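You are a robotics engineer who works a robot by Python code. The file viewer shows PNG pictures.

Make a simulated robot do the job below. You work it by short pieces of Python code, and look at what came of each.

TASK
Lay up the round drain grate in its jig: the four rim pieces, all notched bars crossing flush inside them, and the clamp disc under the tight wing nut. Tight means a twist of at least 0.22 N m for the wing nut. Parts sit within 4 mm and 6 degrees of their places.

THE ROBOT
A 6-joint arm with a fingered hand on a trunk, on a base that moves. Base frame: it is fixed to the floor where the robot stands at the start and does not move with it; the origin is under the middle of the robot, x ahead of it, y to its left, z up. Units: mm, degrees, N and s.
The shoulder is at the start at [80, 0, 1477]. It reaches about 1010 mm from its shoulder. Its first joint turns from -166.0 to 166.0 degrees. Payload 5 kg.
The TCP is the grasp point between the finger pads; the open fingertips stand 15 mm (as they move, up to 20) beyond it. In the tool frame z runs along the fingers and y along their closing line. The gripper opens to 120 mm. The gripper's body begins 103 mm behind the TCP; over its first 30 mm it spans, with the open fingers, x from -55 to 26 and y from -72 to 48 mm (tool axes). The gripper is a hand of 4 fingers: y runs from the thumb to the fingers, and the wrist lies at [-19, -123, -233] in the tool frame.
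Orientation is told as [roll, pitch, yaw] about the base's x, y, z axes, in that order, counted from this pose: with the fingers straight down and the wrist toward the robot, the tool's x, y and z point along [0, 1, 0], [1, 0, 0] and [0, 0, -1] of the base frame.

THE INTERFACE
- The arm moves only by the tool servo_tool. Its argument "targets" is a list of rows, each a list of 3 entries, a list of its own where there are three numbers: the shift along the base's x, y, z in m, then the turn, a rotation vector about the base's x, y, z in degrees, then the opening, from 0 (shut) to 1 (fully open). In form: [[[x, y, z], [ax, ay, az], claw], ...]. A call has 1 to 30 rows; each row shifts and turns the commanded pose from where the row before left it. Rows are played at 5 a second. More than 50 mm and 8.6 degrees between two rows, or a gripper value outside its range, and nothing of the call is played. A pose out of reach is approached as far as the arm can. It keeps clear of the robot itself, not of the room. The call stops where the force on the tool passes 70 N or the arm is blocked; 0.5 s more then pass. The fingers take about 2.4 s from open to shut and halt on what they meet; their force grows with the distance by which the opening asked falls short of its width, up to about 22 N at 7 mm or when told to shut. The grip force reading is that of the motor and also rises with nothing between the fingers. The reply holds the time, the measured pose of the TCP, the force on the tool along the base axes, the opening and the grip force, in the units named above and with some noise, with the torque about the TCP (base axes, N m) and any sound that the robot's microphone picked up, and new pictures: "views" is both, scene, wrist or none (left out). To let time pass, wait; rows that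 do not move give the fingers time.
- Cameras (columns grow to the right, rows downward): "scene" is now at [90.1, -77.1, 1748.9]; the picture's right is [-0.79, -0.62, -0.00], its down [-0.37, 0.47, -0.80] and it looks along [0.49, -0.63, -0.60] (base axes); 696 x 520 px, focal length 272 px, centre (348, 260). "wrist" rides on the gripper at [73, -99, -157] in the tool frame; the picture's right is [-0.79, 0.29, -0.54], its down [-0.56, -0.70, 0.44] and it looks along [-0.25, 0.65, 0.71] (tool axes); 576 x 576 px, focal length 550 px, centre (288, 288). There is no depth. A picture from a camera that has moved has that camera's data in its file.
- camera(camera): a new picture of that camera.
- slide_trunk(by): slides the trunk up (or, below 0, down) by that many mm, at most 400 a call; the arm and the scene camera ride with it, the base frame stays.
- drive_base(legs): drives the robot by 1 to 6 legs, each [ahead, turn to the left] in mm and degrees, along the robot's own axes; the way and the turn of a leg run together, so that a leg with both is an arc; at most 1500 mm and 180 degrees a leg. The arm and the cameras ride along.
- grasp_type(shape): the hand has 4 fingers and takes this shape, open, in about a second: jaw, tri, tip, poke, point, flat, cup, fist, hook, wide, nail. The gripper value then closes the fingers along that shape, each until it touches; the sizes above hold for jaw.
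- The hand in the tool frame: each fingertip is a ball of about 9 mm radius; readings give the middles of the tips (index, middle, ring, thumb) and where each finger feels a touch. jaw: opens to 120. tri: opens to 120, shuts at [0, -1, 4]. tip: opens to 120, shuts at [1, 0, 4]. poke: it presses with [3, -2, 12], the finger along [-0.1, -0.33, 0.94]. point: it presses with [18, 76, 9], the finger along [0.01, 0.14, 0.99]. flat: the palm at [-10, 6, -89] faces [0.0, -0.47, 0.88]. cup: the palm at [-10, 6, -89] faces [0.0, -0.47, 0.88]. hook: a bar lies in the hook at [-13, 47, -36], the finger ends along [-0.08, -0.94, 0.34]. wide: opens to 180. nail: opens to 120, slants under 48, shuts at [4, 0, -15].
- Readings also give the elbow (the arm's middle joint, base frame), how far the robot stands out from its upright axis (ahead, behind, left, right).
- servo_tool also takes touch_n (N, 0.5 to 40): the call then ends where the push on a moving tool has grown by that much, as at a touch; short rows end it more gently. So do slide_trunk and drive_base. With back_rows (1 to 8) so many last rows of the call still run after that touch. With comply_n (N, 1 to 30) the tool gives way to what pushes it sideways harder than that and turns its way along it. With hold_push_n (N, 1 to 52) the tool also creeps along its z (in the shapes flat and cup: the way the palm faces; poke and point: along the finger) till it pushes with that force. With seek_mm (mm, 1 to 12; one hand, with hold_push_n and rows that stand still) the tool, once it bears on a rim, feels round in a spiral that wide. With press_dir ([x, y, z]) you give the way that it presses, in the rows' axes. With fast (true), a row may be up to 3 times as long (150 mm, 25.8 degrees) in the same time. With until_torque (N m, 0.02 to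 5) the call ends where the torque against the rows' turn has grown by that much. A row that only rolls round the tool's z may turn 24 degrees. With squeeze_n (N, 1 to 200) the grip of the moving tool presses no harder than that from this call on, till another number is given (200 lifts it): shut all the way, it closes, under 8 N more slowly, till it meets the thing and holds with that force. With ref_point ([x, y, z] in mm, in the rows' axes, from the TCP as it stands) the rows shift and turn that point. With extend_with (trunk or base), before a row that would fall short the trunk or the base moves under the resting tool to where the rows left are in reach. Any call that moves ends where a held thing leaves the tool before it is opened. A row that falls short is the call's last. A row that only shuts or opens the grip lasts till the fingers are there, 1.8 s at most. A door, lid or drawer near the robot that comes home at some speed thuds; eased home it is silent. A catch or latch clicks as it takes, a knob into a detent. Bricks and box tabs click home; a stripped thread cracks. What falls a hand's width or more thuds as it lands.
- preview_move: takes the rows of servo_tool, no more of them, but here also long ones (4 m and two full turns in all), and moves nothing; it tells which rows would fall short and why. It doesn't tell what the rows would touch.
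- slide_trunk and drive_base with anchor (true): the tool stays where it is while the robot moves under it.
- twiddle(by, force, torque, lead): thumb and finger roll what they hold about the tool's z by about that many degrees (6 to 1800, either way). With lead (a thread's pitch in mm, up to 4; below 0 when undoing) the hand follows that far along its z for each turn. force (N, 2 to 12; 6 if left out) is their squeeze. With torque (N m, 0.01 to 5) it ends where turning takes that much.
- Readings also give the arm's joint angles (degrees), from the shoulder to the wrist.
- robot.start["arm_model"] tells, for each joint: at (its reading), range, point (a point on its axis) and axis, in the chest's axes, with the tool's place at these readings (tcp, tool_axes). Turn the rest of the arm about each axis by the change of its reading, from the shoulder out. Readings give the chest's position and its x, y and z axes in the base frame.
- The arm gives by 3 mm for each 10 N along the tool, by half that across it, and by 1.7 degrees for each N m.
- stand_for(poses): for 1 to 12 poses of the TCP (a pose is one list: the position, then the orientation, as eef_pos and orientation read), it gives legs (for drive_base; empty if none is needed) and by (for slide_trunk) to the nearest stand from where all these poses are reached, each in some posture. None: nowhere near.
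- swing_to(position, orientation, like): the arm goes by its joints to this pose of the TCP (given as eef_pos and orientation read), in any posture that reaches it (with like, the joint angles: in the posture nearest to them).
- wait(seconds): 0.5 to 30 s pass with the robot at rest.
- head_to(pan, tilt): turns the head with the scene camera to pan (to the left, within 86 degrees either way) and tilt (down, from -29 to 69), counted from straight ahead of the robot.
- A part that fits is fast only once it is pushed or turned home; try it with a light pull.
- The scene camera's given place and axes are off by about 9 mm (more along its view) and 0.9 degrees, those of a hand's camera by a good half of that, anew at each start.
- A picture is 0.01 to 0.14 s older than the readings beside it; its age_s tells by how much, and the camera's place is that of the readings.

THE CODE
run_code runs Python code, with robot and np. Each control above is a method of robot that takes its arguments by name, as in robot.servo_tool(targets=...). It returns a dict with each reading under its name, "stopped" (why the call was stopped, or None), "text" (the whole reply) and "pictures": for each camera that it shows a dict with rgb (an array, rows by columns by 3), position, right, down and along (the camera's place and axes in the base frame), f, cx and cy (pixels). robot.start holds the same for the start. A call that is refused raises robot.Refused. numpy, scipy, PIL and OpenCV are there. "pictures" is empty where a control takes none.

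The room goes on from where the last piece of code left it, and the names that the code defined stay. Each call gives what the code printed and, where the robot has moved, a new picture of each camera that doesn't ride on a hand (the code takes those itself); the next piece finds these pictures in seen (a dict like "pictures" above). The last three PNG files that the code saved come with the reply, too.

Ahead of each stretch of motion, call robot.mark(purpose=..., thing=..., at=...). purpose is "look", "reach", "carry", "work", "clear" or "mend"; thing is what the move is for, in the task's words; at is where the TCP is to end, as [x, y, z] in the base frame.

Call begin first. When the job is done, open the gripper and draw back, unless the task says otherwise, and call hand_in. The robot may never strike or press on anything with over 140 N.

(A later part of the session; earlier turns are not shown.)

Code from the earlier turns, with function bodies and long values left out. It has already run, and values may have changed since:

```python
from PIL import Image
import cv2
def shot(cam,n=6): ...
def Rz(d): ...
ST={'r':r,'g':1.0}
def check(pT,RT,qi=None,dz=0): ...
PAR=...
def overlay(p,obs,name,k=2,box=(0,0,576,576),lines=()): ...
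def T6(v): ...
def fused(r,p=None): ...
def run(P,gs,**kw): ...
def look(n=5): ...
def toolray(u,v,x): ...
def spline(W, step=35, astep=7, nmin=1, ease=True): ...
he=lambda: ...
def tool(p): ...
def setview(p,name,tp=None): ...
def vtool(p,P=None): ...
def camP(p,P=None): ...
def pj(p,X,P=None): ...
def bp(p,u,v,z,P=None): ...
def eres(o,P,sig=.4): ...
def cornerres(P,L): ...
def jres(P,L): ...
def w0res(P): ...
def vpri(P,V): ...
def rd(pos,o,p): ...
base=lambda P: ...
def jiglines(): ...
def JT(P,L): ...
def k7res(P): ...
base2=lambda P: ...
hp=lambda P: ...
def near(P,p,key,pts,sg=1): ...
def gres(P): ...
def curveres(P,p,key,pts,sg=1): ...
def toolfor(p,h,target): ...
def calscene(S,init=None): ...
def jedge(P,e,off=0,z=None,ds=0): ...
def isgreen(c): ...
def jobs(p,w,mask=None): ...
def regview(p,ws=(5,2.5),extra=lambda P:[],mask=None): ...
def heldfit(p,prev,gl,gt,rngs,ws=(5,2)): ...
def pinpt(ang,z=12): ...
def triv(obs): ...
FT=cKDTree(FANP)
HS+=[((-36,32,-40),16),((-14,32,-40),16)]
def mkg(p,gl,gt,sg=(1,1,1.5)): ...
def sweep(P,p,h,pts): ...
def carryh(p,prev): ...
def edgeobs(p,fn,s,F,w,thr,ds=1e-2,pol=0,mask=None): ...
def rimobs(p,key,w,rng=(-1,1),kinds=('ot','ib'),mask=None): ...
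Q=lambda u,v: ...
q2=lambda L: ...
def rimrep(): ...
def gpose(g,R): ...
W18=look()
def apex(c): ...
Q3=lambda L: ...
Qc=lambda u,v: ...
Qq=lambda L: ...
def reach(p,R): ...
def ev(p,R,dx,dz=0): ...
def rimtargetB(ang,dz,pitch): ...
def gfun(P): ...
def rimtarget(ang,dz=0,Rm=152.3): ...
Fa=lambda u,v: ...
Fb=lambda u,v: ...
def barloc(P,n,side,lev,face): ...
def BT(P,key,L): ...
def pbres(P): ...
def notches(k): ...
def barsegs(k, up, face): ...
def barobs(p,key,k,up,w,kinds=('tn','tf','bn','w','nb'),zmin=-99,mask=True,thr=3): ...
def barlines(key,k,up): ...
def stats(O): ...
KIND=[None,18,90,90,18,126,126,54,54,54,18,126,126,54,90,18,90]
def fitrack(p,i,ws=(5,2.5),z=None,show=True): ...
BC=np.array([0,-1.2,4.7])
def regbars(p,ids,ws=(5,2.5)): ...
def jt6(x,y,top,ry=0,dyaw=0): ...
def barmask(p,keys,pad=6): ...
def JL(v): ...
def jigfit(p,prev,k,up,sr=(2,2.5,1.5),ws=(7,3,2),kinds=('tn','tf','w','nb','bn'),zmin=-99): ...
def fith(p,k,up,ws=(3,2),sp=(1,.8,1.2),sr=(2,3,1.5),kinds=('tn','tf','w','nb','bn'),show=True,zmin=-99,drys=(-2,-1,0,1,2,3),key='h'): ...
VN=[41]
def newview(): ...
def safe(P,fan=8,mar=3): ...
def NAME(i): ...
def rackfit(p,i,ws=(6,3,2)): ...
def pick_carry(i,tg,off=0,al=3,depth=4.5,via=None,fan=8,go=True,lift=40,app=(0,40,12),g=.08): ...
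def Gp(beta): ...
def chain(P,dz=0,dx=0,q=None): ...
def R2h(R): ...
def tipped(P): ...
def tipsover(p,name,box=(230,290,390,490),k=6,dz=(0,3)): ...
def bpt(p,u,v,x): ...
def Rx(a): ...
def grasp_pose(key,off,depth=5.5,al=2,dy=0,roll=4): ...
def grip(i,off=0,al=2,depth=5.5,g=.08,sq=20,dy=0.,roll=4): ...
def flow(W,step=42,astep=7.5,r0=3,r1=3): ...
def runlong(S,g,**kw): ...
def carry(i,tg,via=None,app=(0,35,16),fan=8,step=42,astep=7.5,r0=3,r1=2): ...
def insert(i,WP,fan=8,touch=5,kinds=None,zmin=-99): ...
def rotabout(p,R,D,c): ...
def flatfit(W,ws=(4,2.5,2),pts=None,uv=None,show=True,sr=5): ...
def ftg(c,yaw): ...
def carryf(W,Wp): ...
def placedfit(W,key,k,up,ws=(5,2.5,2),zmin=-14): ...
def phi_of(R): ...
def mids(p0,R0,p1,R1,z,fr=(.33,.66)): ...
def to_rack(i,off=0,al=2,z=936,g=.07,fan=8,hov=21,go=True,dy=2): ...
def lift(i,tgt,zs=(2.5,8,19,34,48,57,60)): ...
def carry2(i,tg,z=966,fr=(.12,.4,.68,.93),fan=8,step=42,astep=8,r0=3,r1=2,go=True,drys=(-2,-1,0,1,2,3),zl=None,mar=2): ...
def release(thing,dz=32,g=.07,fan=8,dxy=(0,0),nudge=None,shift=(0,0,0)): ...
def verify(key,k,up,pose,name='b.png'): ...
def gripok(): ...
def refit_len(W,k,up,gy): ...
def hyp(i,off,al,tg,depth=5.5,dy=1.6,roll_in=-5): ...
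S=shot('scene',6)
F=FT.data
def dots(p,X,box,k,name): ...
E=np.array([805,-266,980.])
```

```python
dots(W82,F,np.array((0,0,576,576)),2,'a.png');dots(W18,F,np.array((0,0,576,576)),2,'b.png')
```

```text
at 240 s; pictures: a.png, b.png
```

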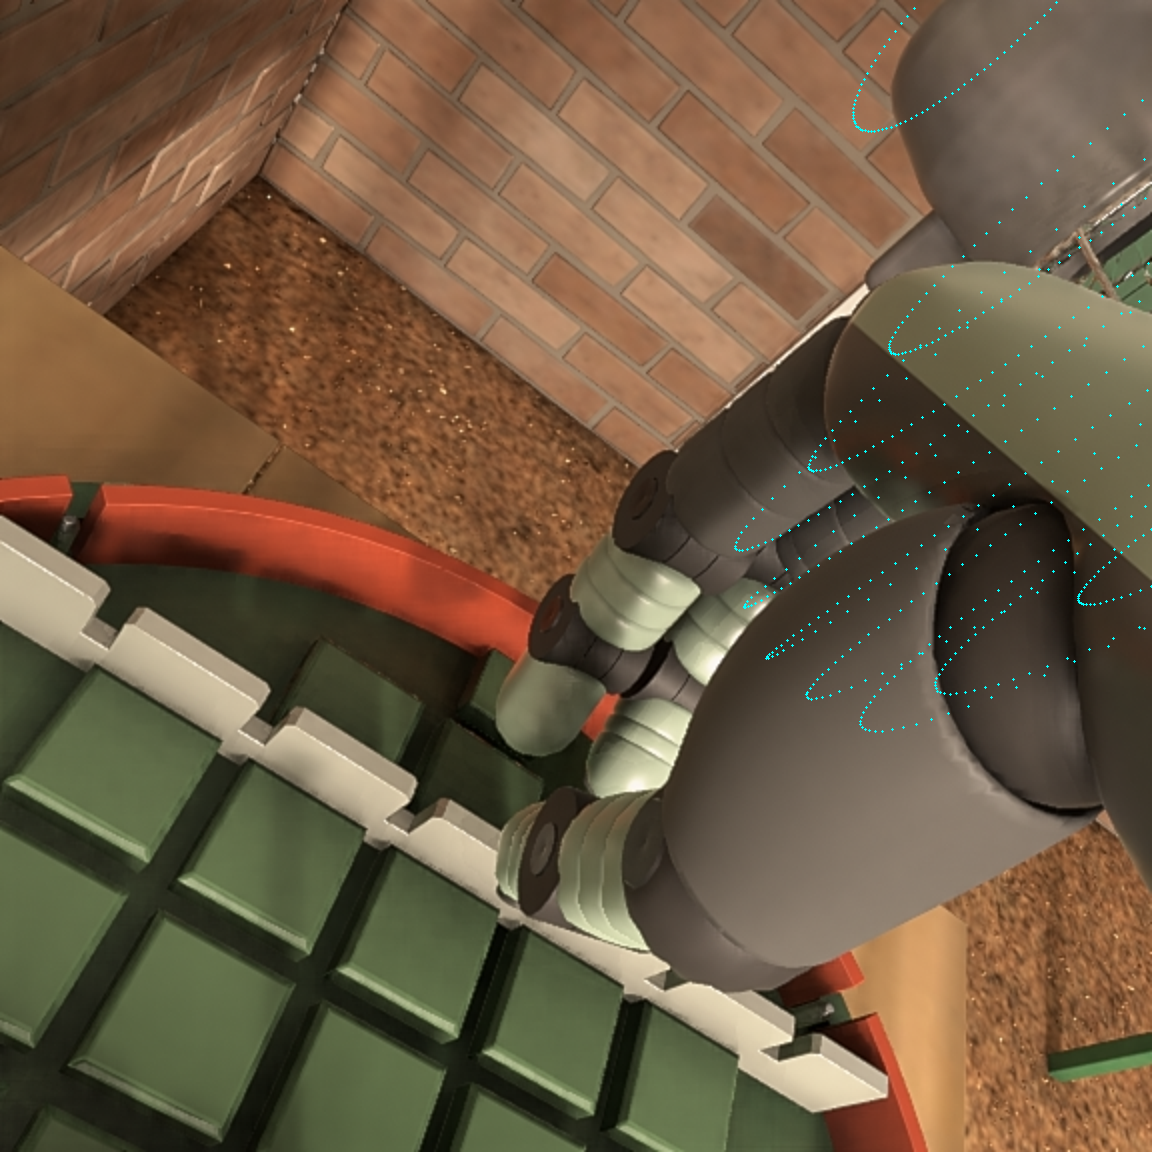

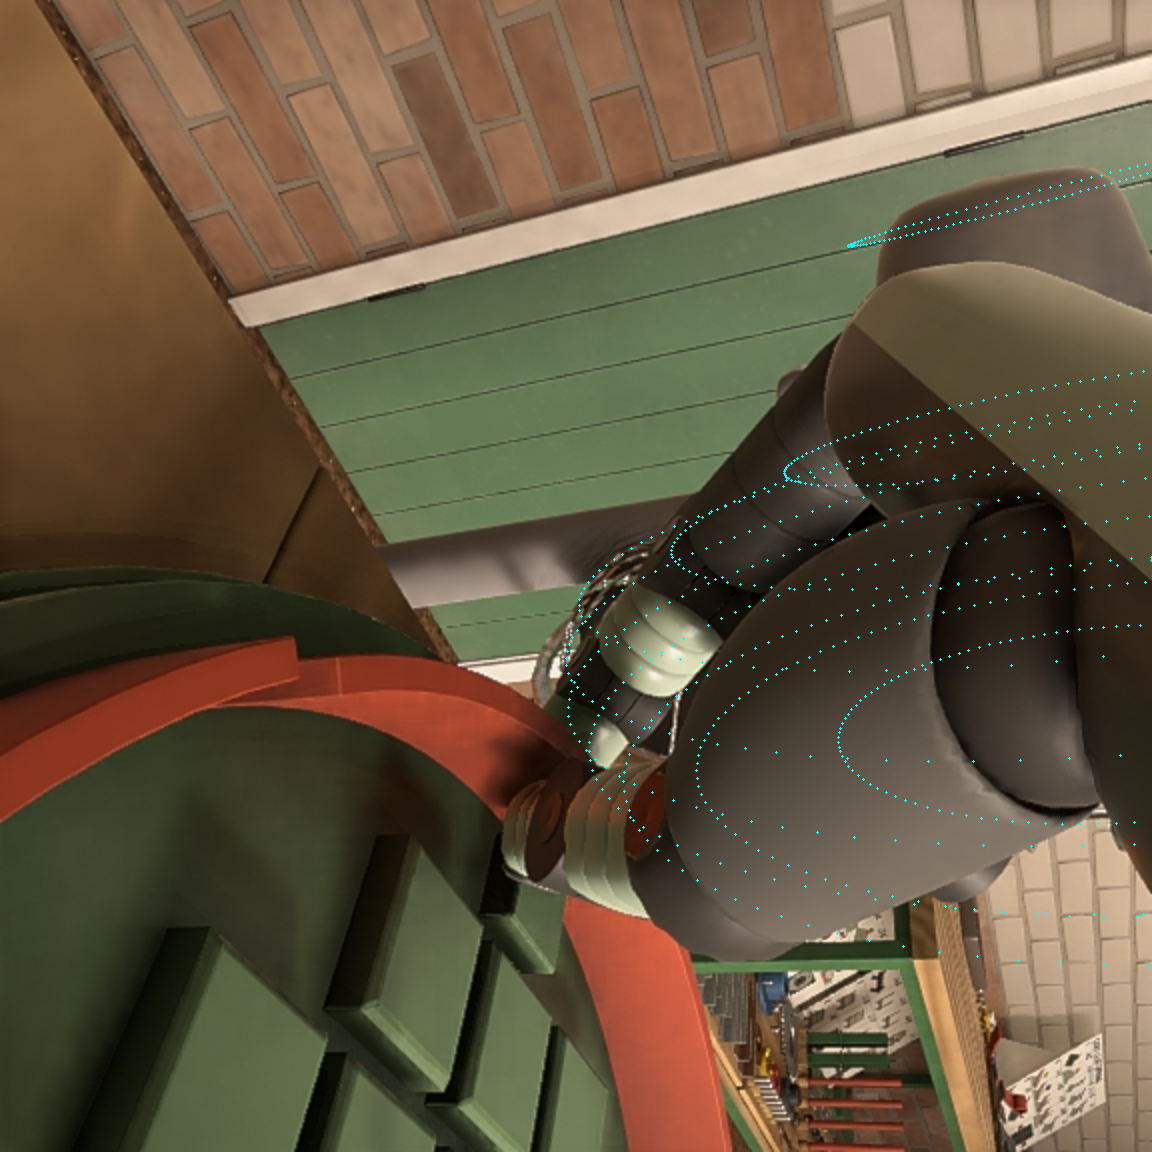

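```python
W=to_rack(6,off=-.4,al=8,z=930)
```

```text
vet: joint margin 7 fan 125 ikerr 0.0
10
t 242.0 T [848.2 374.7 905.9] oriT [-8.  -0.2 89.5] F_T [ 0.  -0.6  0.4] M [-0.03  0.02 -0.02] gap 8.8 ff 0.1 q [-24.9, 28.7, 0.0, 76.2, 31.7, -83.6, -68.8] stop None
   pose [847.82 375.   906.12] err [0.66 0.44 1.66] [ 0.23 -0.01 -0.18] tips [12.0, 12.9, 5.4] [-0.2, -14.2, 2.6] []
b6 [849.36 371.29 884.32  -0.34   0.    -0.48] d [ 1.16 -0.05  0.02 -0.53  0.   -0.17] sc 71 [('tn', 16, 0.04, 0.2), ('tf', 16, 0.02, 0.54), ('w', 12, -0.09, 0.15), ('nb', 4, -0.13, 0.18)]
at 242 s; pictures: scene, a.png
```

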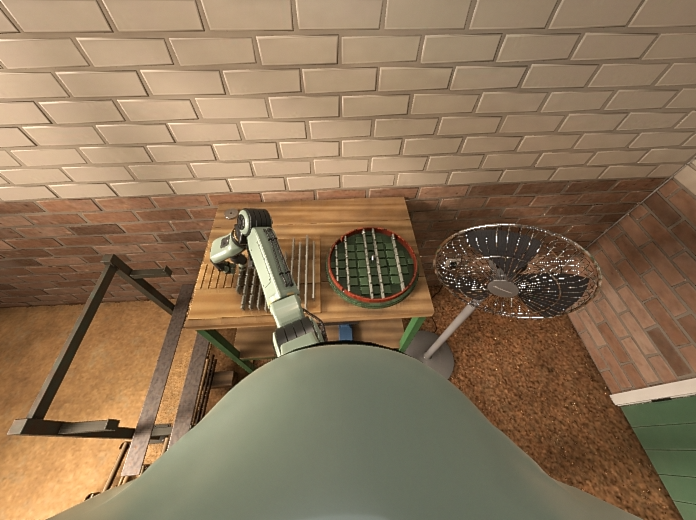

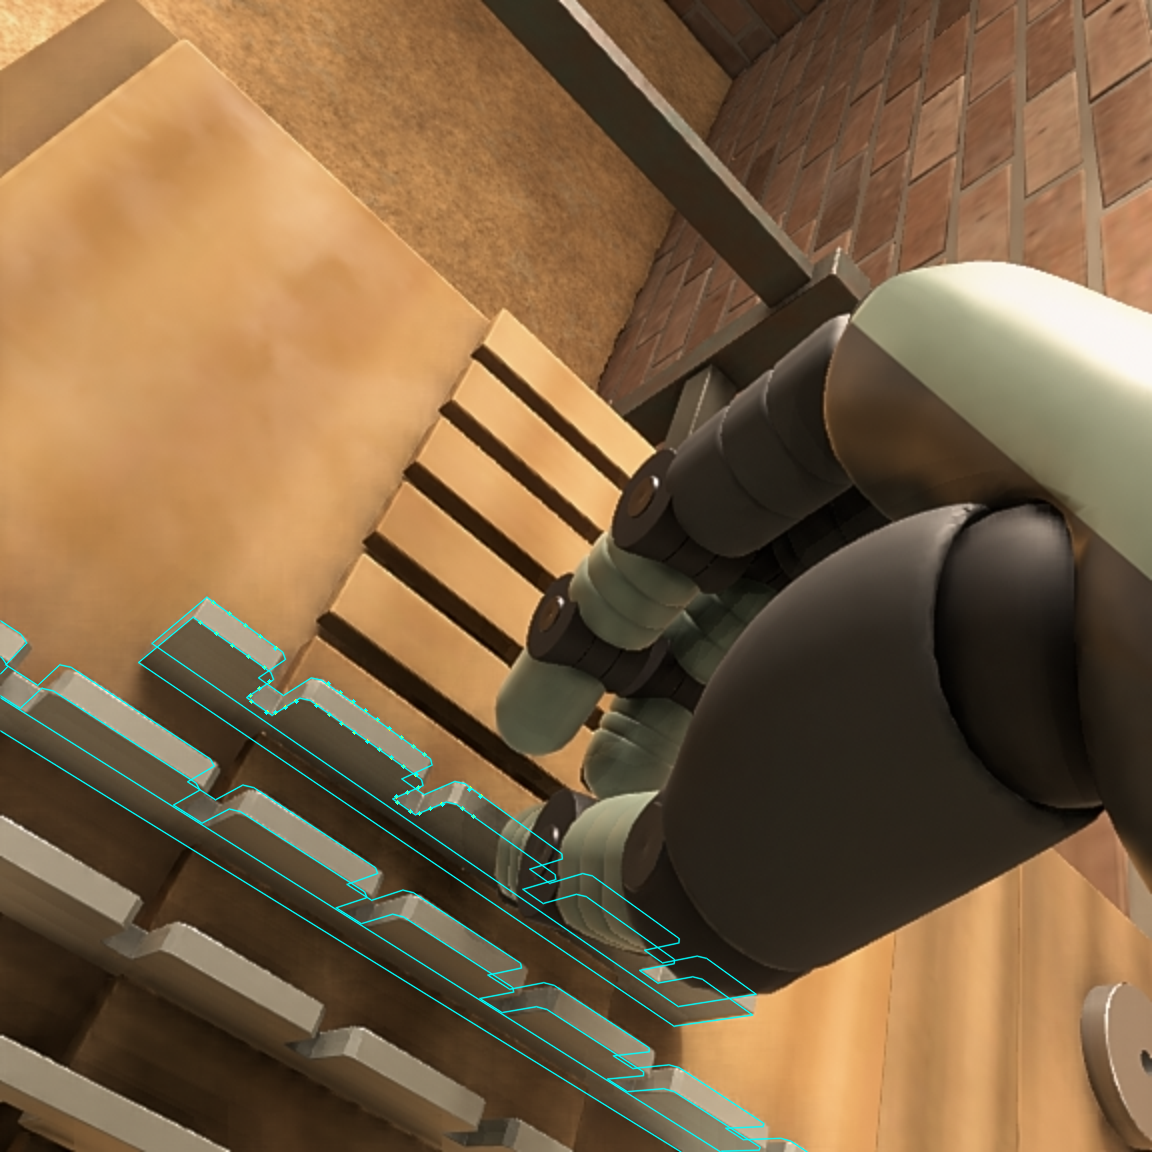

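```python
W=grip(6,off=-.4,al=8,depth=5.2,g=.07,dy=1.6,roll=0);gripok()
```

```text
vet: joint margin 31 fan 395 ikerr 0.0
t 243.8 T [847.9 373.5 882.8] oriT [-8.   0.  89.5] F_T [0.4 1.1 2.8] M [ 0.02  0.08 -0.03] gap 2.5 ff 20.1 q [-24.9, 28.3, 0.0, 73.1, 31.7, -80.7, -70.6] stop None
   pose [847.79 373.91 883.24] err [-0.54 -0.15 -0.53] [-0.02 -0.03 -0.05] tips [11.9, 8.9, 3.9] [0.0, -10.6, 2.9] ['touch: [[14.3, 5.3, 9.4], [-10.9, 3.4, 3.1], -, [0.2, -2.9, 4.3]]']
[[11.9, 8.9, 3.9], [-11.1, 10.0, 4.0], [-32.5, -7.5, -68.7], [0.0, -10.6, 2.9]]
h [848.21 369.67 883.58  14.45  -0.09  -0.69] d [-1.15 -1.61 -0.75 14.79 -0.09 -0.21] grip in bar [ 0.18  1.69 -5.59] sc -26 [('tn', 1, -1.64, 0.0), ('tf', 13, -0.06, 0.32), ('w', 9, 0.15, 1.93), ('nb', 4, 0.89, 0.39)]
at 244 s; pictures: scene, a.png
```

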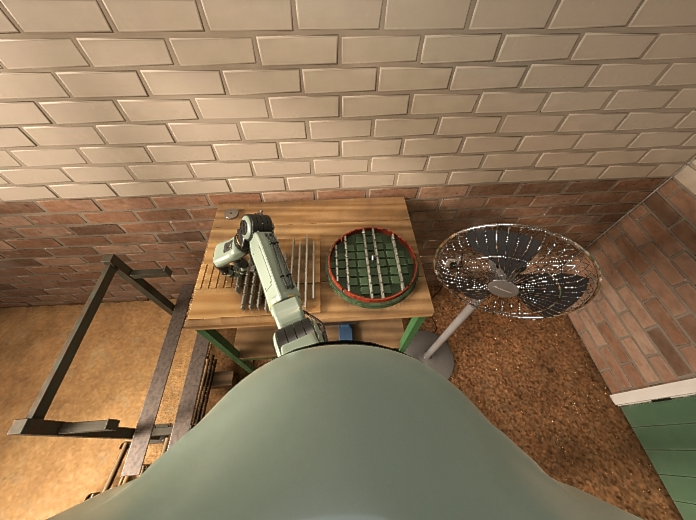

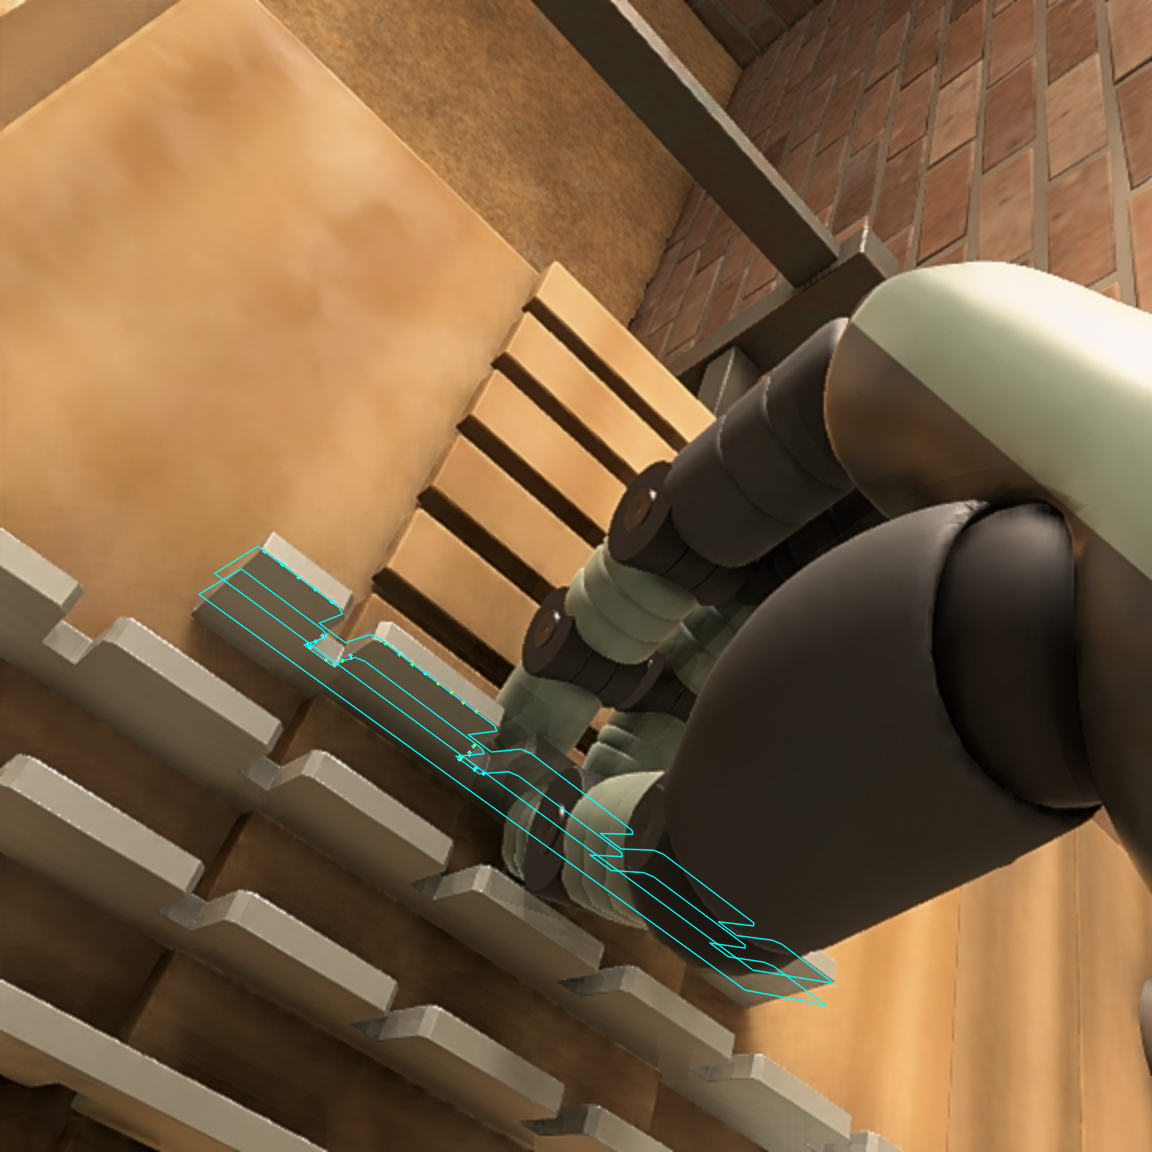

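```python
def refit(W,i,inits,**kw):
    best=None
    for d in inits:
        PAR['h']=PAR['b%d'%i]+np.array(d,float)
        O=fith(W,KIND[i],i<=8,kinds=('tn','tf','w','nb') if i<=8 else('tn','tf','e','w','nb'),zmin=-14 if i<=8 else -19,sr=(1.5,.3,.6),sp=(1,1,.6),drys=(0,),show=False)
        sc=sum(np.exp(-.5*(((pj(W,o['fn'](PAR,o['s']))-o['uv'])*o['n']).sum(1)/.5)**2).sum()*(3 if o['kind'] in('w','nb','e') else 1) for o in O if len(o['s']))-.5*((PAR['h'][3]+4)/3)**2
        if best is None or sc>best[0]: best=(sc,PAR['h'].copy(),O)
    PAR['h']=best[1];t,R=vtool(W);Rh,th_=T6(PAR['h'])
    print('h',PAR['h'],'d',PAR['h']-PAR['b%d'%i],'grip in bar',Rh.T@(t+R@BC-th_),'sc %.0f'%best[0],stats(best[2]))
    overlay(W,best[2],'a.png',2,lines=barlines('h',KIND[i],i<=8));return best[2]
INI=[(0,0,0,0,0,0),(0,1,0,-2.5,0,0),(0,2,0,-5,0,0),(0,3,0,-6,0,0),(0,-1,0,2,0,0)]
O=refit(ST['w'],6,INI)
```

```text
h [848.85 374.34 884.19  -7.52   0.06  -0.41] d [-0.5   3.06 -0.13 -7.18  0.06  0.07] grip in bar [-0.4  -0.9  -5.78] sc 53 [('tn', 13, 0.08, 0.26), ('tf', 12, -0.07, 0.3), ('w', 8, -0.05, 0.14), ('nb', 4, -0.3, 0.2)]
at 244 s; pictures: a.png
```

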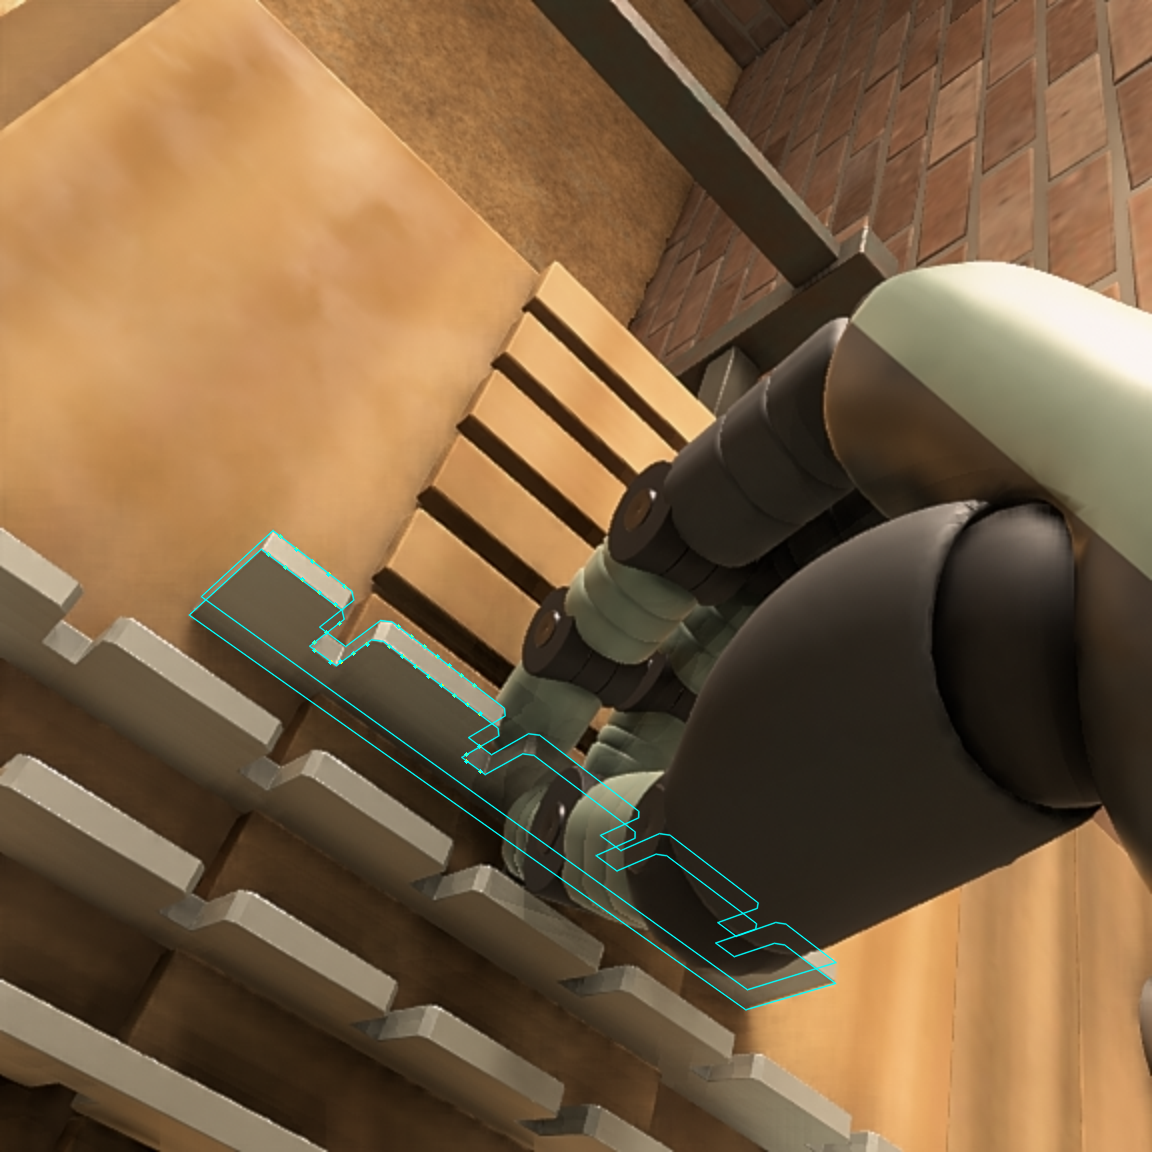

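```python
W=lift(6,JT(PAR,[0,-126,17]));gripok()
```

```text
vet: joint margin 27 fan 395 ikerr 0.0
t 245.5 T [847.3 373.6 941.9] oriT [-8.   0.2 89.5] F_T [ 1.  -0.2 -1.2] M [ 0.    0.   -0.03] gap 1.9 ff 20.2 q [-24.9, 29.8, 0.0, 80.7, 31.2, -88.5, -65.9] stop None
   pose [847.48 373.6  942.22] err [-0.31 -0.31 -1.02] [-0.14 -0.01 -0.03] tips [11.9, 8.9, 3.9] [-0.2, -9.2, 3.1] ['touch: [[10.6, 3.1, 4.1], [-11.8, 2.7, 2.9], -, [-0.2, -2.3, 4.0]]']
h [848.94 374.55 942.74  -7.15  -0.08  -0.95] d [ 0.39  0.52 -0.43  0.51 -0.13 -0.51] grip in bar [-0.78 -1.52 -5.4 ] sc 95 [('tn', 13, 0.11, 0.2), ('tf', 12, -0.19, 0.31), ('w', 6, 0.01, 0.29), ('nb', 4, 0.03, 0.59), ('bn', 27, -0.0, 0.14), ('e', 9, 0.05, 0.02)]
at 246 s; pictures: scene, a.png
```

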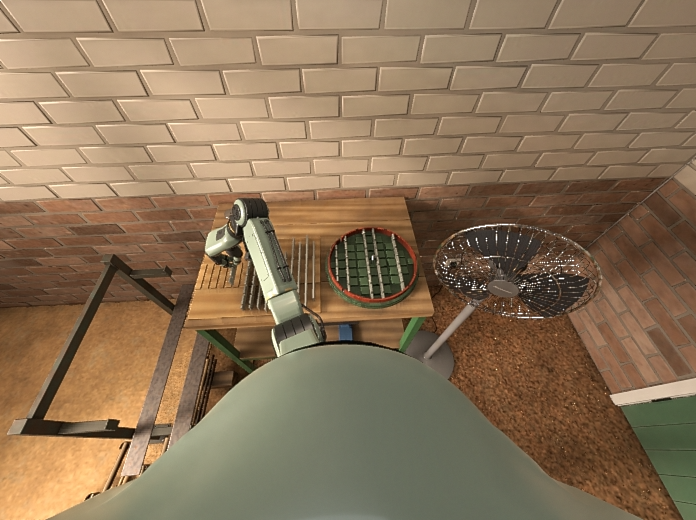

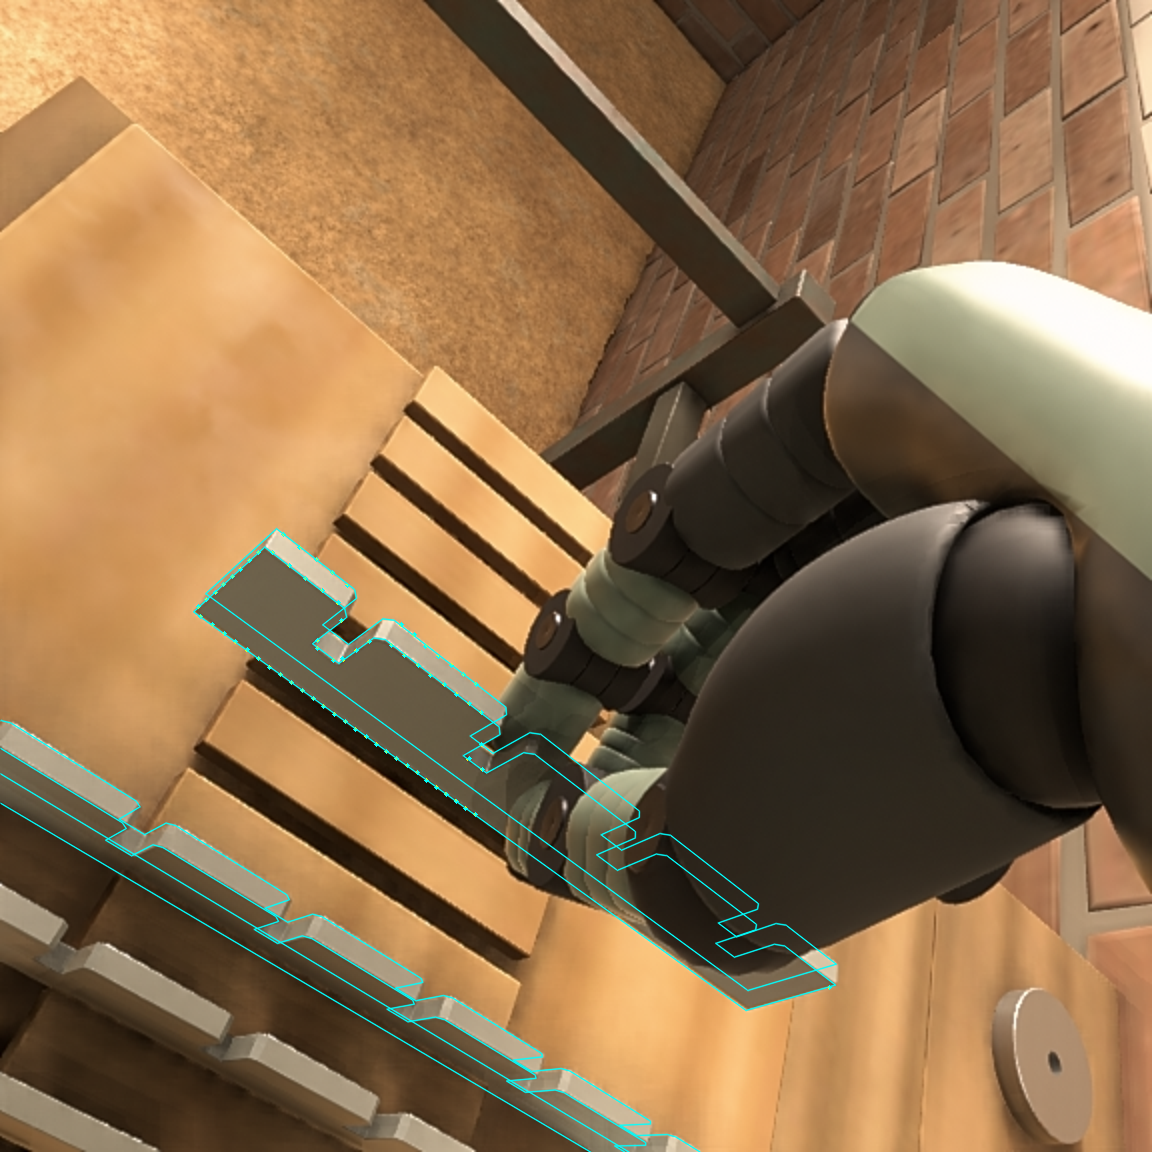

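```python
S=carry2(6,jt6(0,-118,920,0,180),z=962,fr=(.12,.4,.72,.95),zl=950,go=False)
for p,R in S[::2]: print(np.round(p),round(phi_of(R)))
W=carry2(6,jt6(0,-118,920,0,180),z=962,fr=(.12,.4,.72,.95),zl=950)
```

```text
vet: joint margin 16 fan 26 ikerr 0.0
27
[847. 374. 942.] 89
[848. 355. 945.] 84
[849. 312. 951.] 70
[850. 263. 955.] 55
[851. 214. 958.] 40
[853. 165. 961.] 24
[854. 116. 962.] 9
[855.  67. 962.] -6
[856.  18. 962.] -21
[858. -31. 962.] -37
[859. -81. 958.] -52
[ 860. -129.  954.] -67
[ 861. -179.  945.] -82
[ 862. -203.  919.] -90
vet: joint margin 16 fan 26 ikerr 0.0
27
t 251.4 T [ 860.7 -201.9  918.8] oriT [ -7.9  -7.1 -89.9] F_T [-0.2 -0.1 -1.1] M [ 0.01 -0.02 -0.04] gap 0.5 ff 20.1 q [5.9, 30.5, 0.0, 72.4, -45.3, -98.4, 69.0] stop None
   pose [ 861.05 -201.65  918.55] err [-0.87  1.19 -0.81] [-0.11 -0.15  0.11] tips [9.7, 7.9, 4.2] [-0.6, -9.9, 3.1] ['touch: [[10.2, 1.7, 4.2], [-10.3, 3.6, 3.6], -, [-1.1, -3.1, 4.3]]']
reg [ 0.11 -0.15  0.06  0.04  0.   -0.02] [(26, -0.07, 0.27), (32, -0.63, 0.3)]
h [ 859.48 -202.34  918.98    1.82    0.07  180.79] d [-0.23  0.36 -0.27  1.75 -0.07  1.08] grip in bar [-1.04 -1.3  -5.1 ] sc 107 [('tn', 13, 0.08, 0.1), ('tf', 12, -0.28, 0.12), ('w', 8, 0.05, 0.21), ('nb', 4, -0.04, 0.01), ('bn', 27, 0.01, 0.03), ('e', 8, -0.01, 0.06)]
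in jig [  -1.   -116.61  918.98    1.82    0.07  181.17]
at 251 s; pictures: scene, a.png
```

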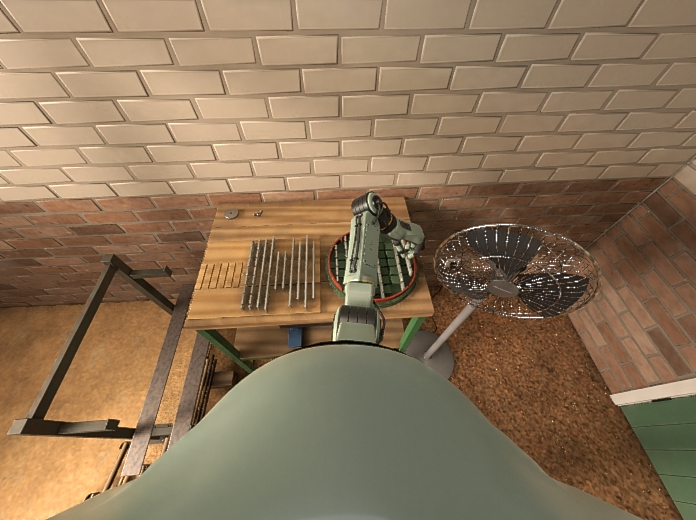

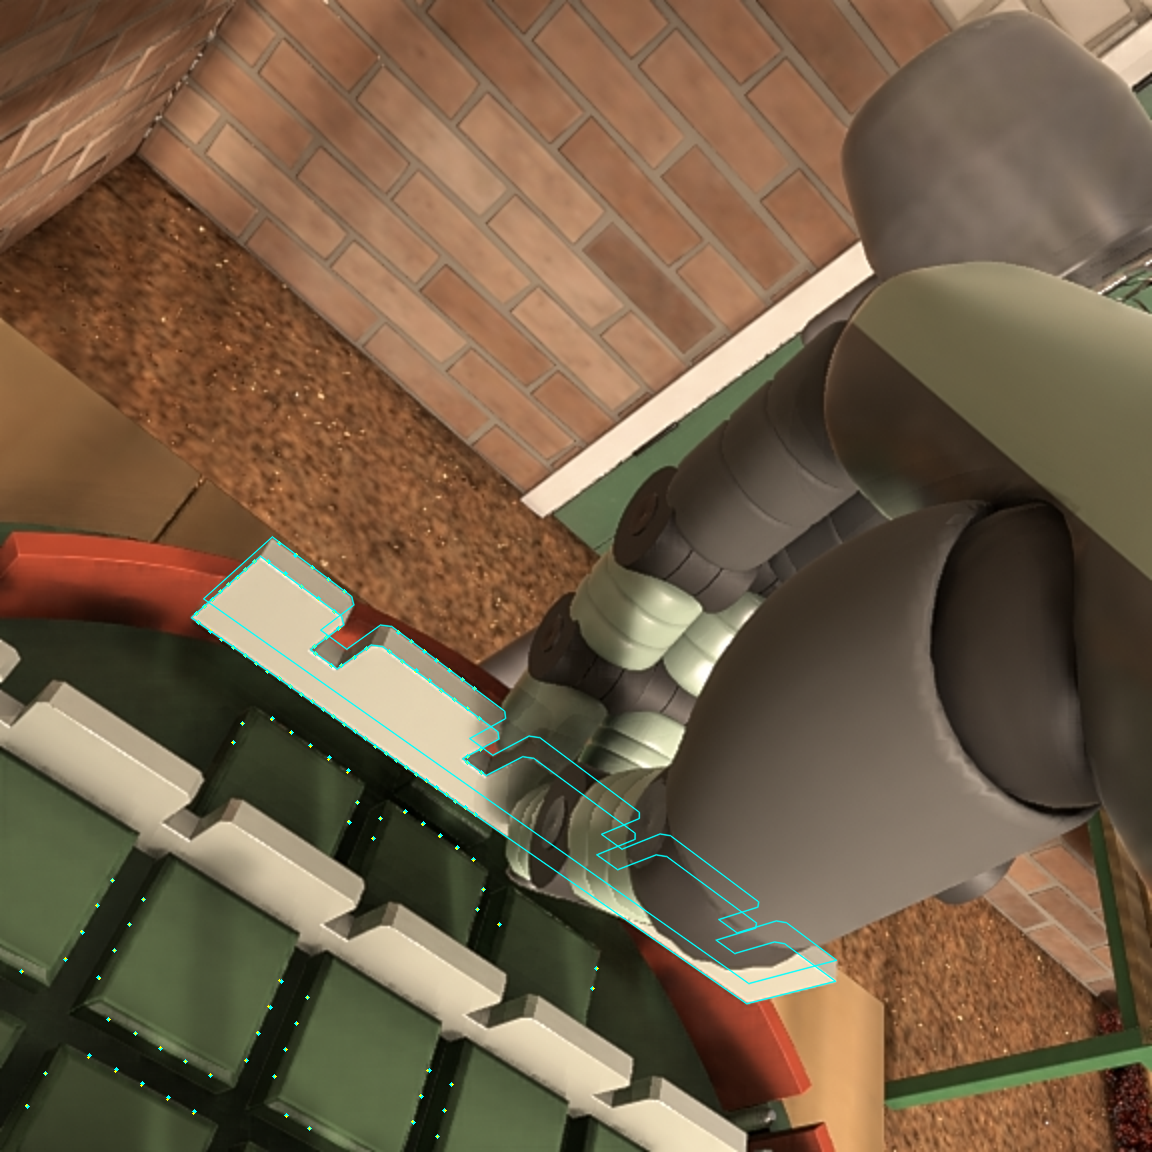

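```python
W=insert(6,[jt6(0,y,z,0,180) for y,z in((-120.5,912),(-123,905),(-125.3,900),(-125.7,896),(-125.7,893))],touch=4)
```

```text
vet: joint margin 17 fan 21 ikerr 0.0
t 253.0 T [ 863.4 -211.9  892.2] oriT [ -8.2  -5.4 -91.2] F_T [ 0.3 -0.7 -1.4] M [ 0.01  0.   -0.01] gap 0.2 ff 20.1 q [7.4, 31.7, 0.0, 66.7, -43.3, -95.8, 71.8] stop None
   pose [ 862.93 -211.47  892.3 ] err [ 0.83 -0.54 -0.35] [-0.14  0.27 -0.16] tips [11.2, 7.7, 4.7] [0.6, -10.4, 2.1] ['touch: [[10.8, 1.9, 3.7], [-10.1, 3.0, 4.2], -, [-0.1, -2.7, 3.9]]']
reg [-0.37  0.03  0.15  0.02 -0.    0.02] [(22, -0.08, 0.2), (18, -0.82, 0.37)]
h [ 861.38 -212.02  892.53   -0.33   -0.7   179.87] d [ 0.51 -0.07 -0.29 -0.45 -0.44  0.39] grip in bar [-0.57 -1.33 -4.82] sc 59 [('tn', 13, 0.08, 0.09), ('tf', 13, -0.15, 0.11), ('w', 8, 0.02, 0.17), ('nb', 4, 0.06, 0.02)]
in jig [   0.97 -126.28  892.53   -0.33   -0.7   180.25]
at 253 s; pictures: scene, a.png
```

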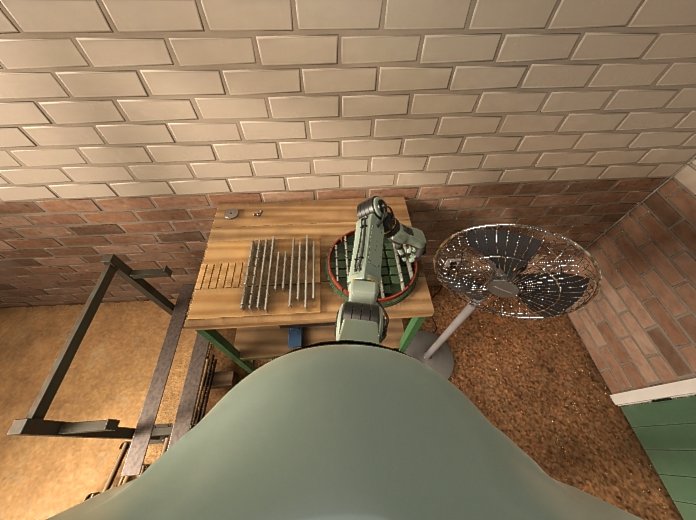

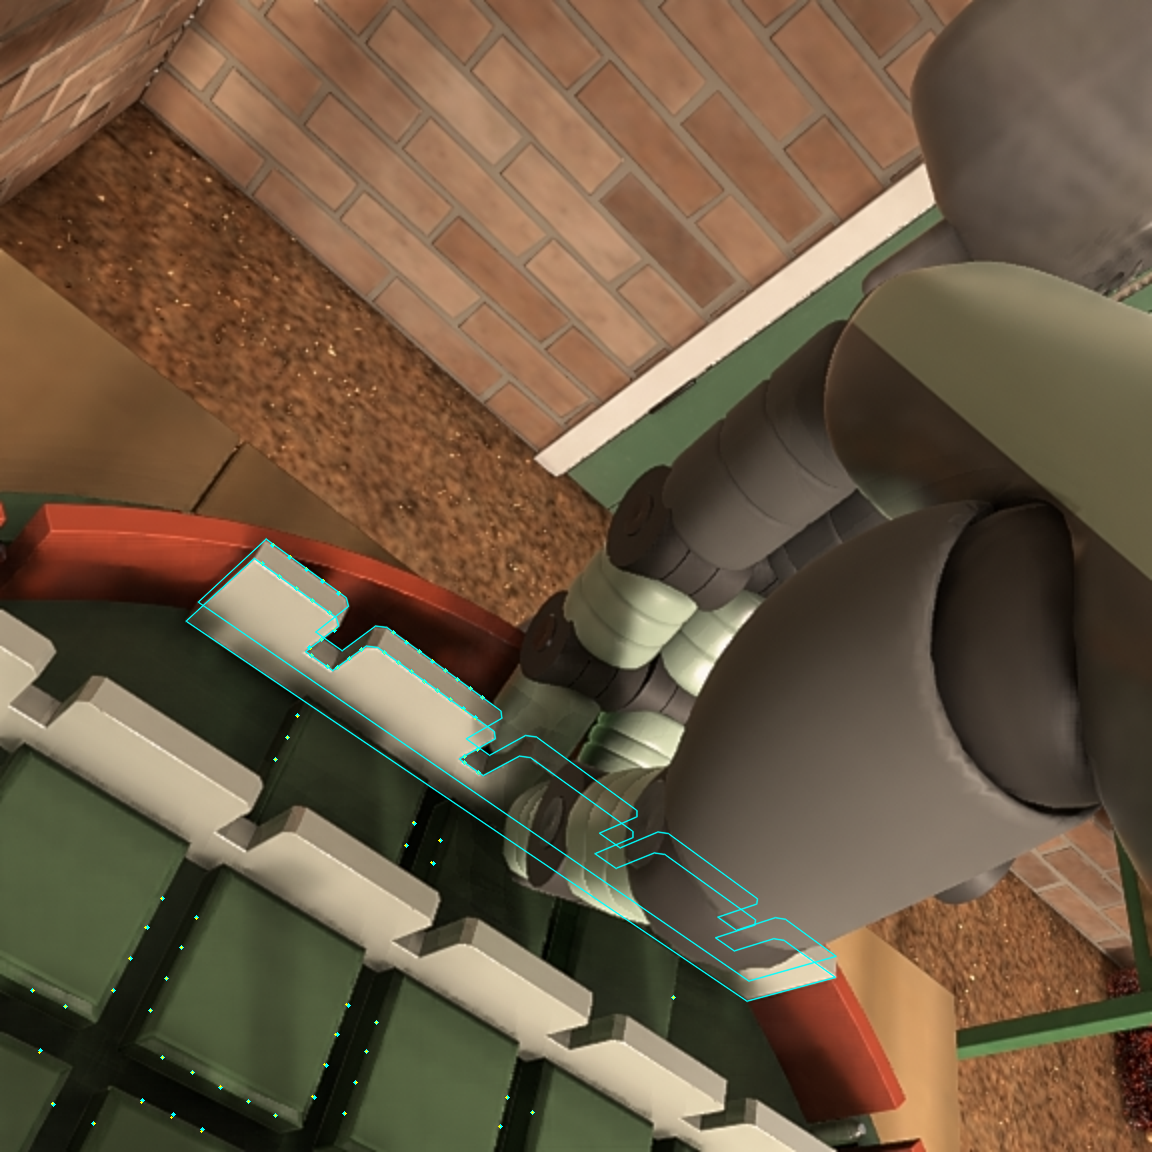

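```python
r=release(NAME(6),dz=32,g=.06,nudge=np.array([-.8,.4,0]),dxy=(0,4))
W=verify('R126',126,True,jt6(0,-126,888.7,0,180))
```

```text
vet: joint margin 15 fan 19 ikerr 0.0
t 255.0 T [ 861.9 -206.5  925.9] oriT [ -8.1  -5.4 -91.2] F_T [-0.   0.3 -0.9] M [-0.01  0.01  0.  ] gap 8.0 ff 0.0 q [6.9, 31.8, 0.0, 72.0, -43.9, -99.8, 68.4] stop None
   pose [ 862.01 -206.24  925.54] err [0.26 0.8  1.09] [-0.05 -0.13  0.08] tips [12.1, 11.3, 4.9] [-1.1, -13.5, 3.5] []
reg [ 0.13 -0.1  -0.34  0.   -0.01  0.02] [(22, -0.08, 0.18), (20, -0.64, 0.27)]
R126 [   0.31 -125.95  888.38   -2.21    0.17  180.1 ] [('tn', 19, 0.05, 0.08), ('tf', 19, 0.02, 0.11), ('w', 12, 0.0, 0.22), ('nb', 4, -0.57, 0.1)]
at 255 s; pictures: scene, b.png
```

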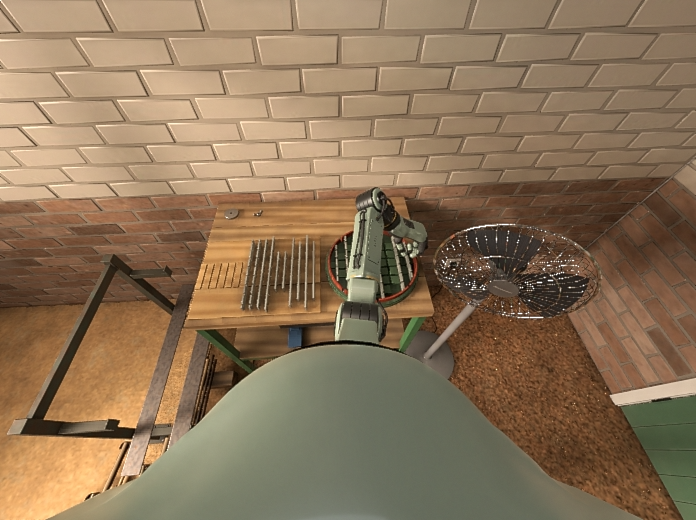

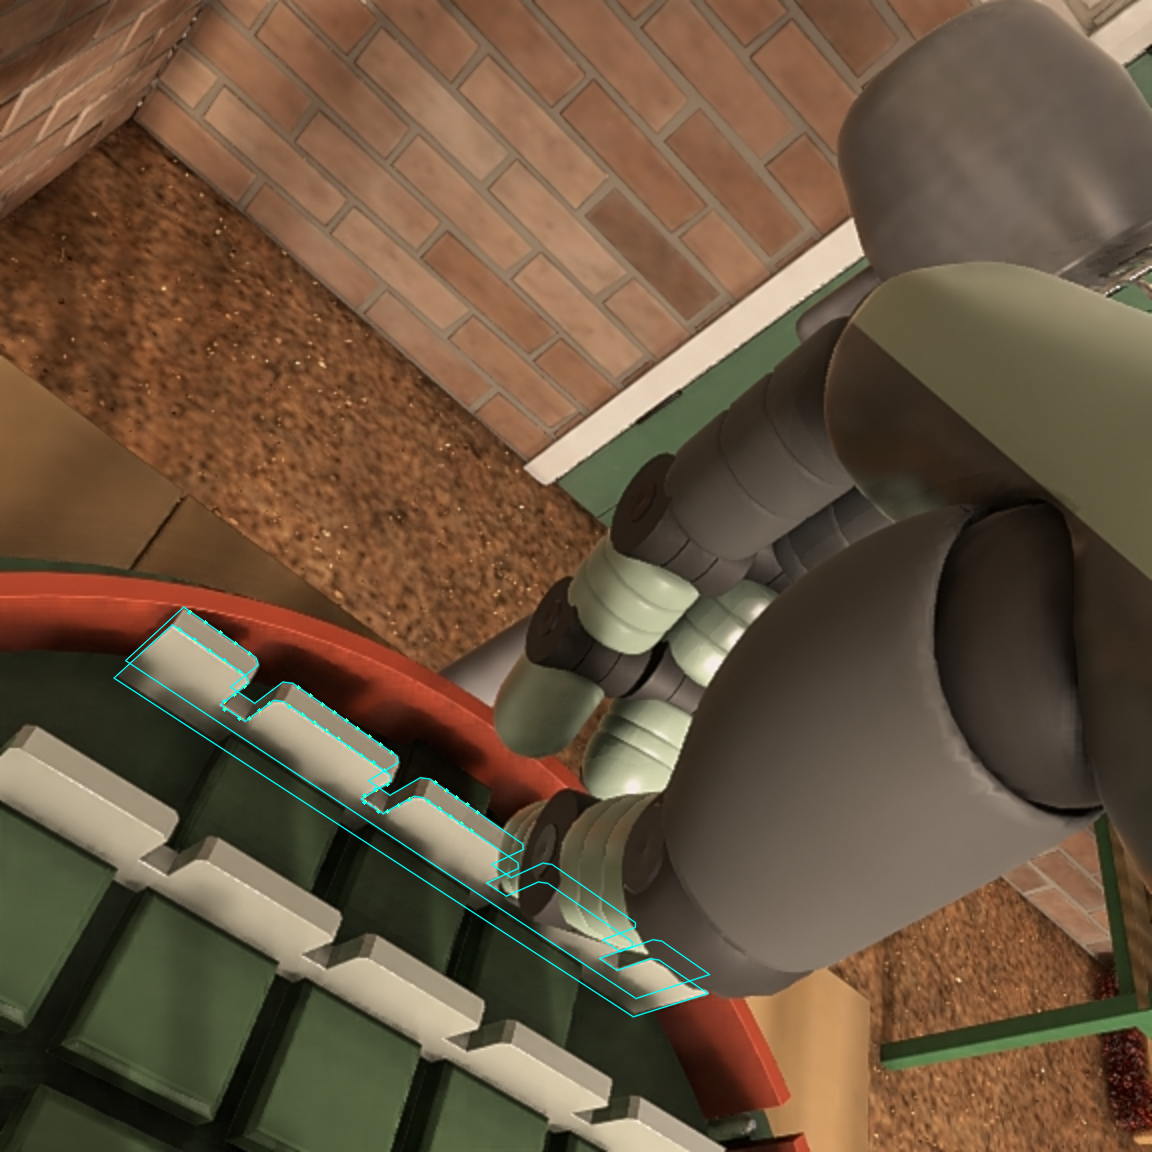

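```python
W=to_rack(7,off=-.4,al=2,z=944)
```

```text
vet: joint margin 15 fan 22 ikerr 0.0
25
t 260.4 T [847.3 349.1 904.6] oriT [-2.2  0.  89.7] F_T [-0.7  0.1 -1. ] M [ 0.01  0.02 -0.01] gap 8.6 ff 0.0 q [-21.8, 31.0, 0.0, 72.2, 34.3, -88.4, -69.1] stop None
   pose [847.12 349.83 905.  ] err [-0.27  0.32  0.51] [ 0.01 -0.2   0.11] tips [11.5, 13.0, 4.4] [-1.1, -13.5, 3.5] []
b7 [848.41 347.37 884.24  -0.03   0.    -0.37] d [ 0.47  1.07 -0.06 -0.03  0.    0.02] sc 175 [('tn', 40, -0.02, 0.18), ('tf', 39, 0.18, 0.37), ('w', 30, -0.08, 0.27), ('nb', 10, -0.17, 0.14)]
at 260 s; pictures: scene, a.png
```

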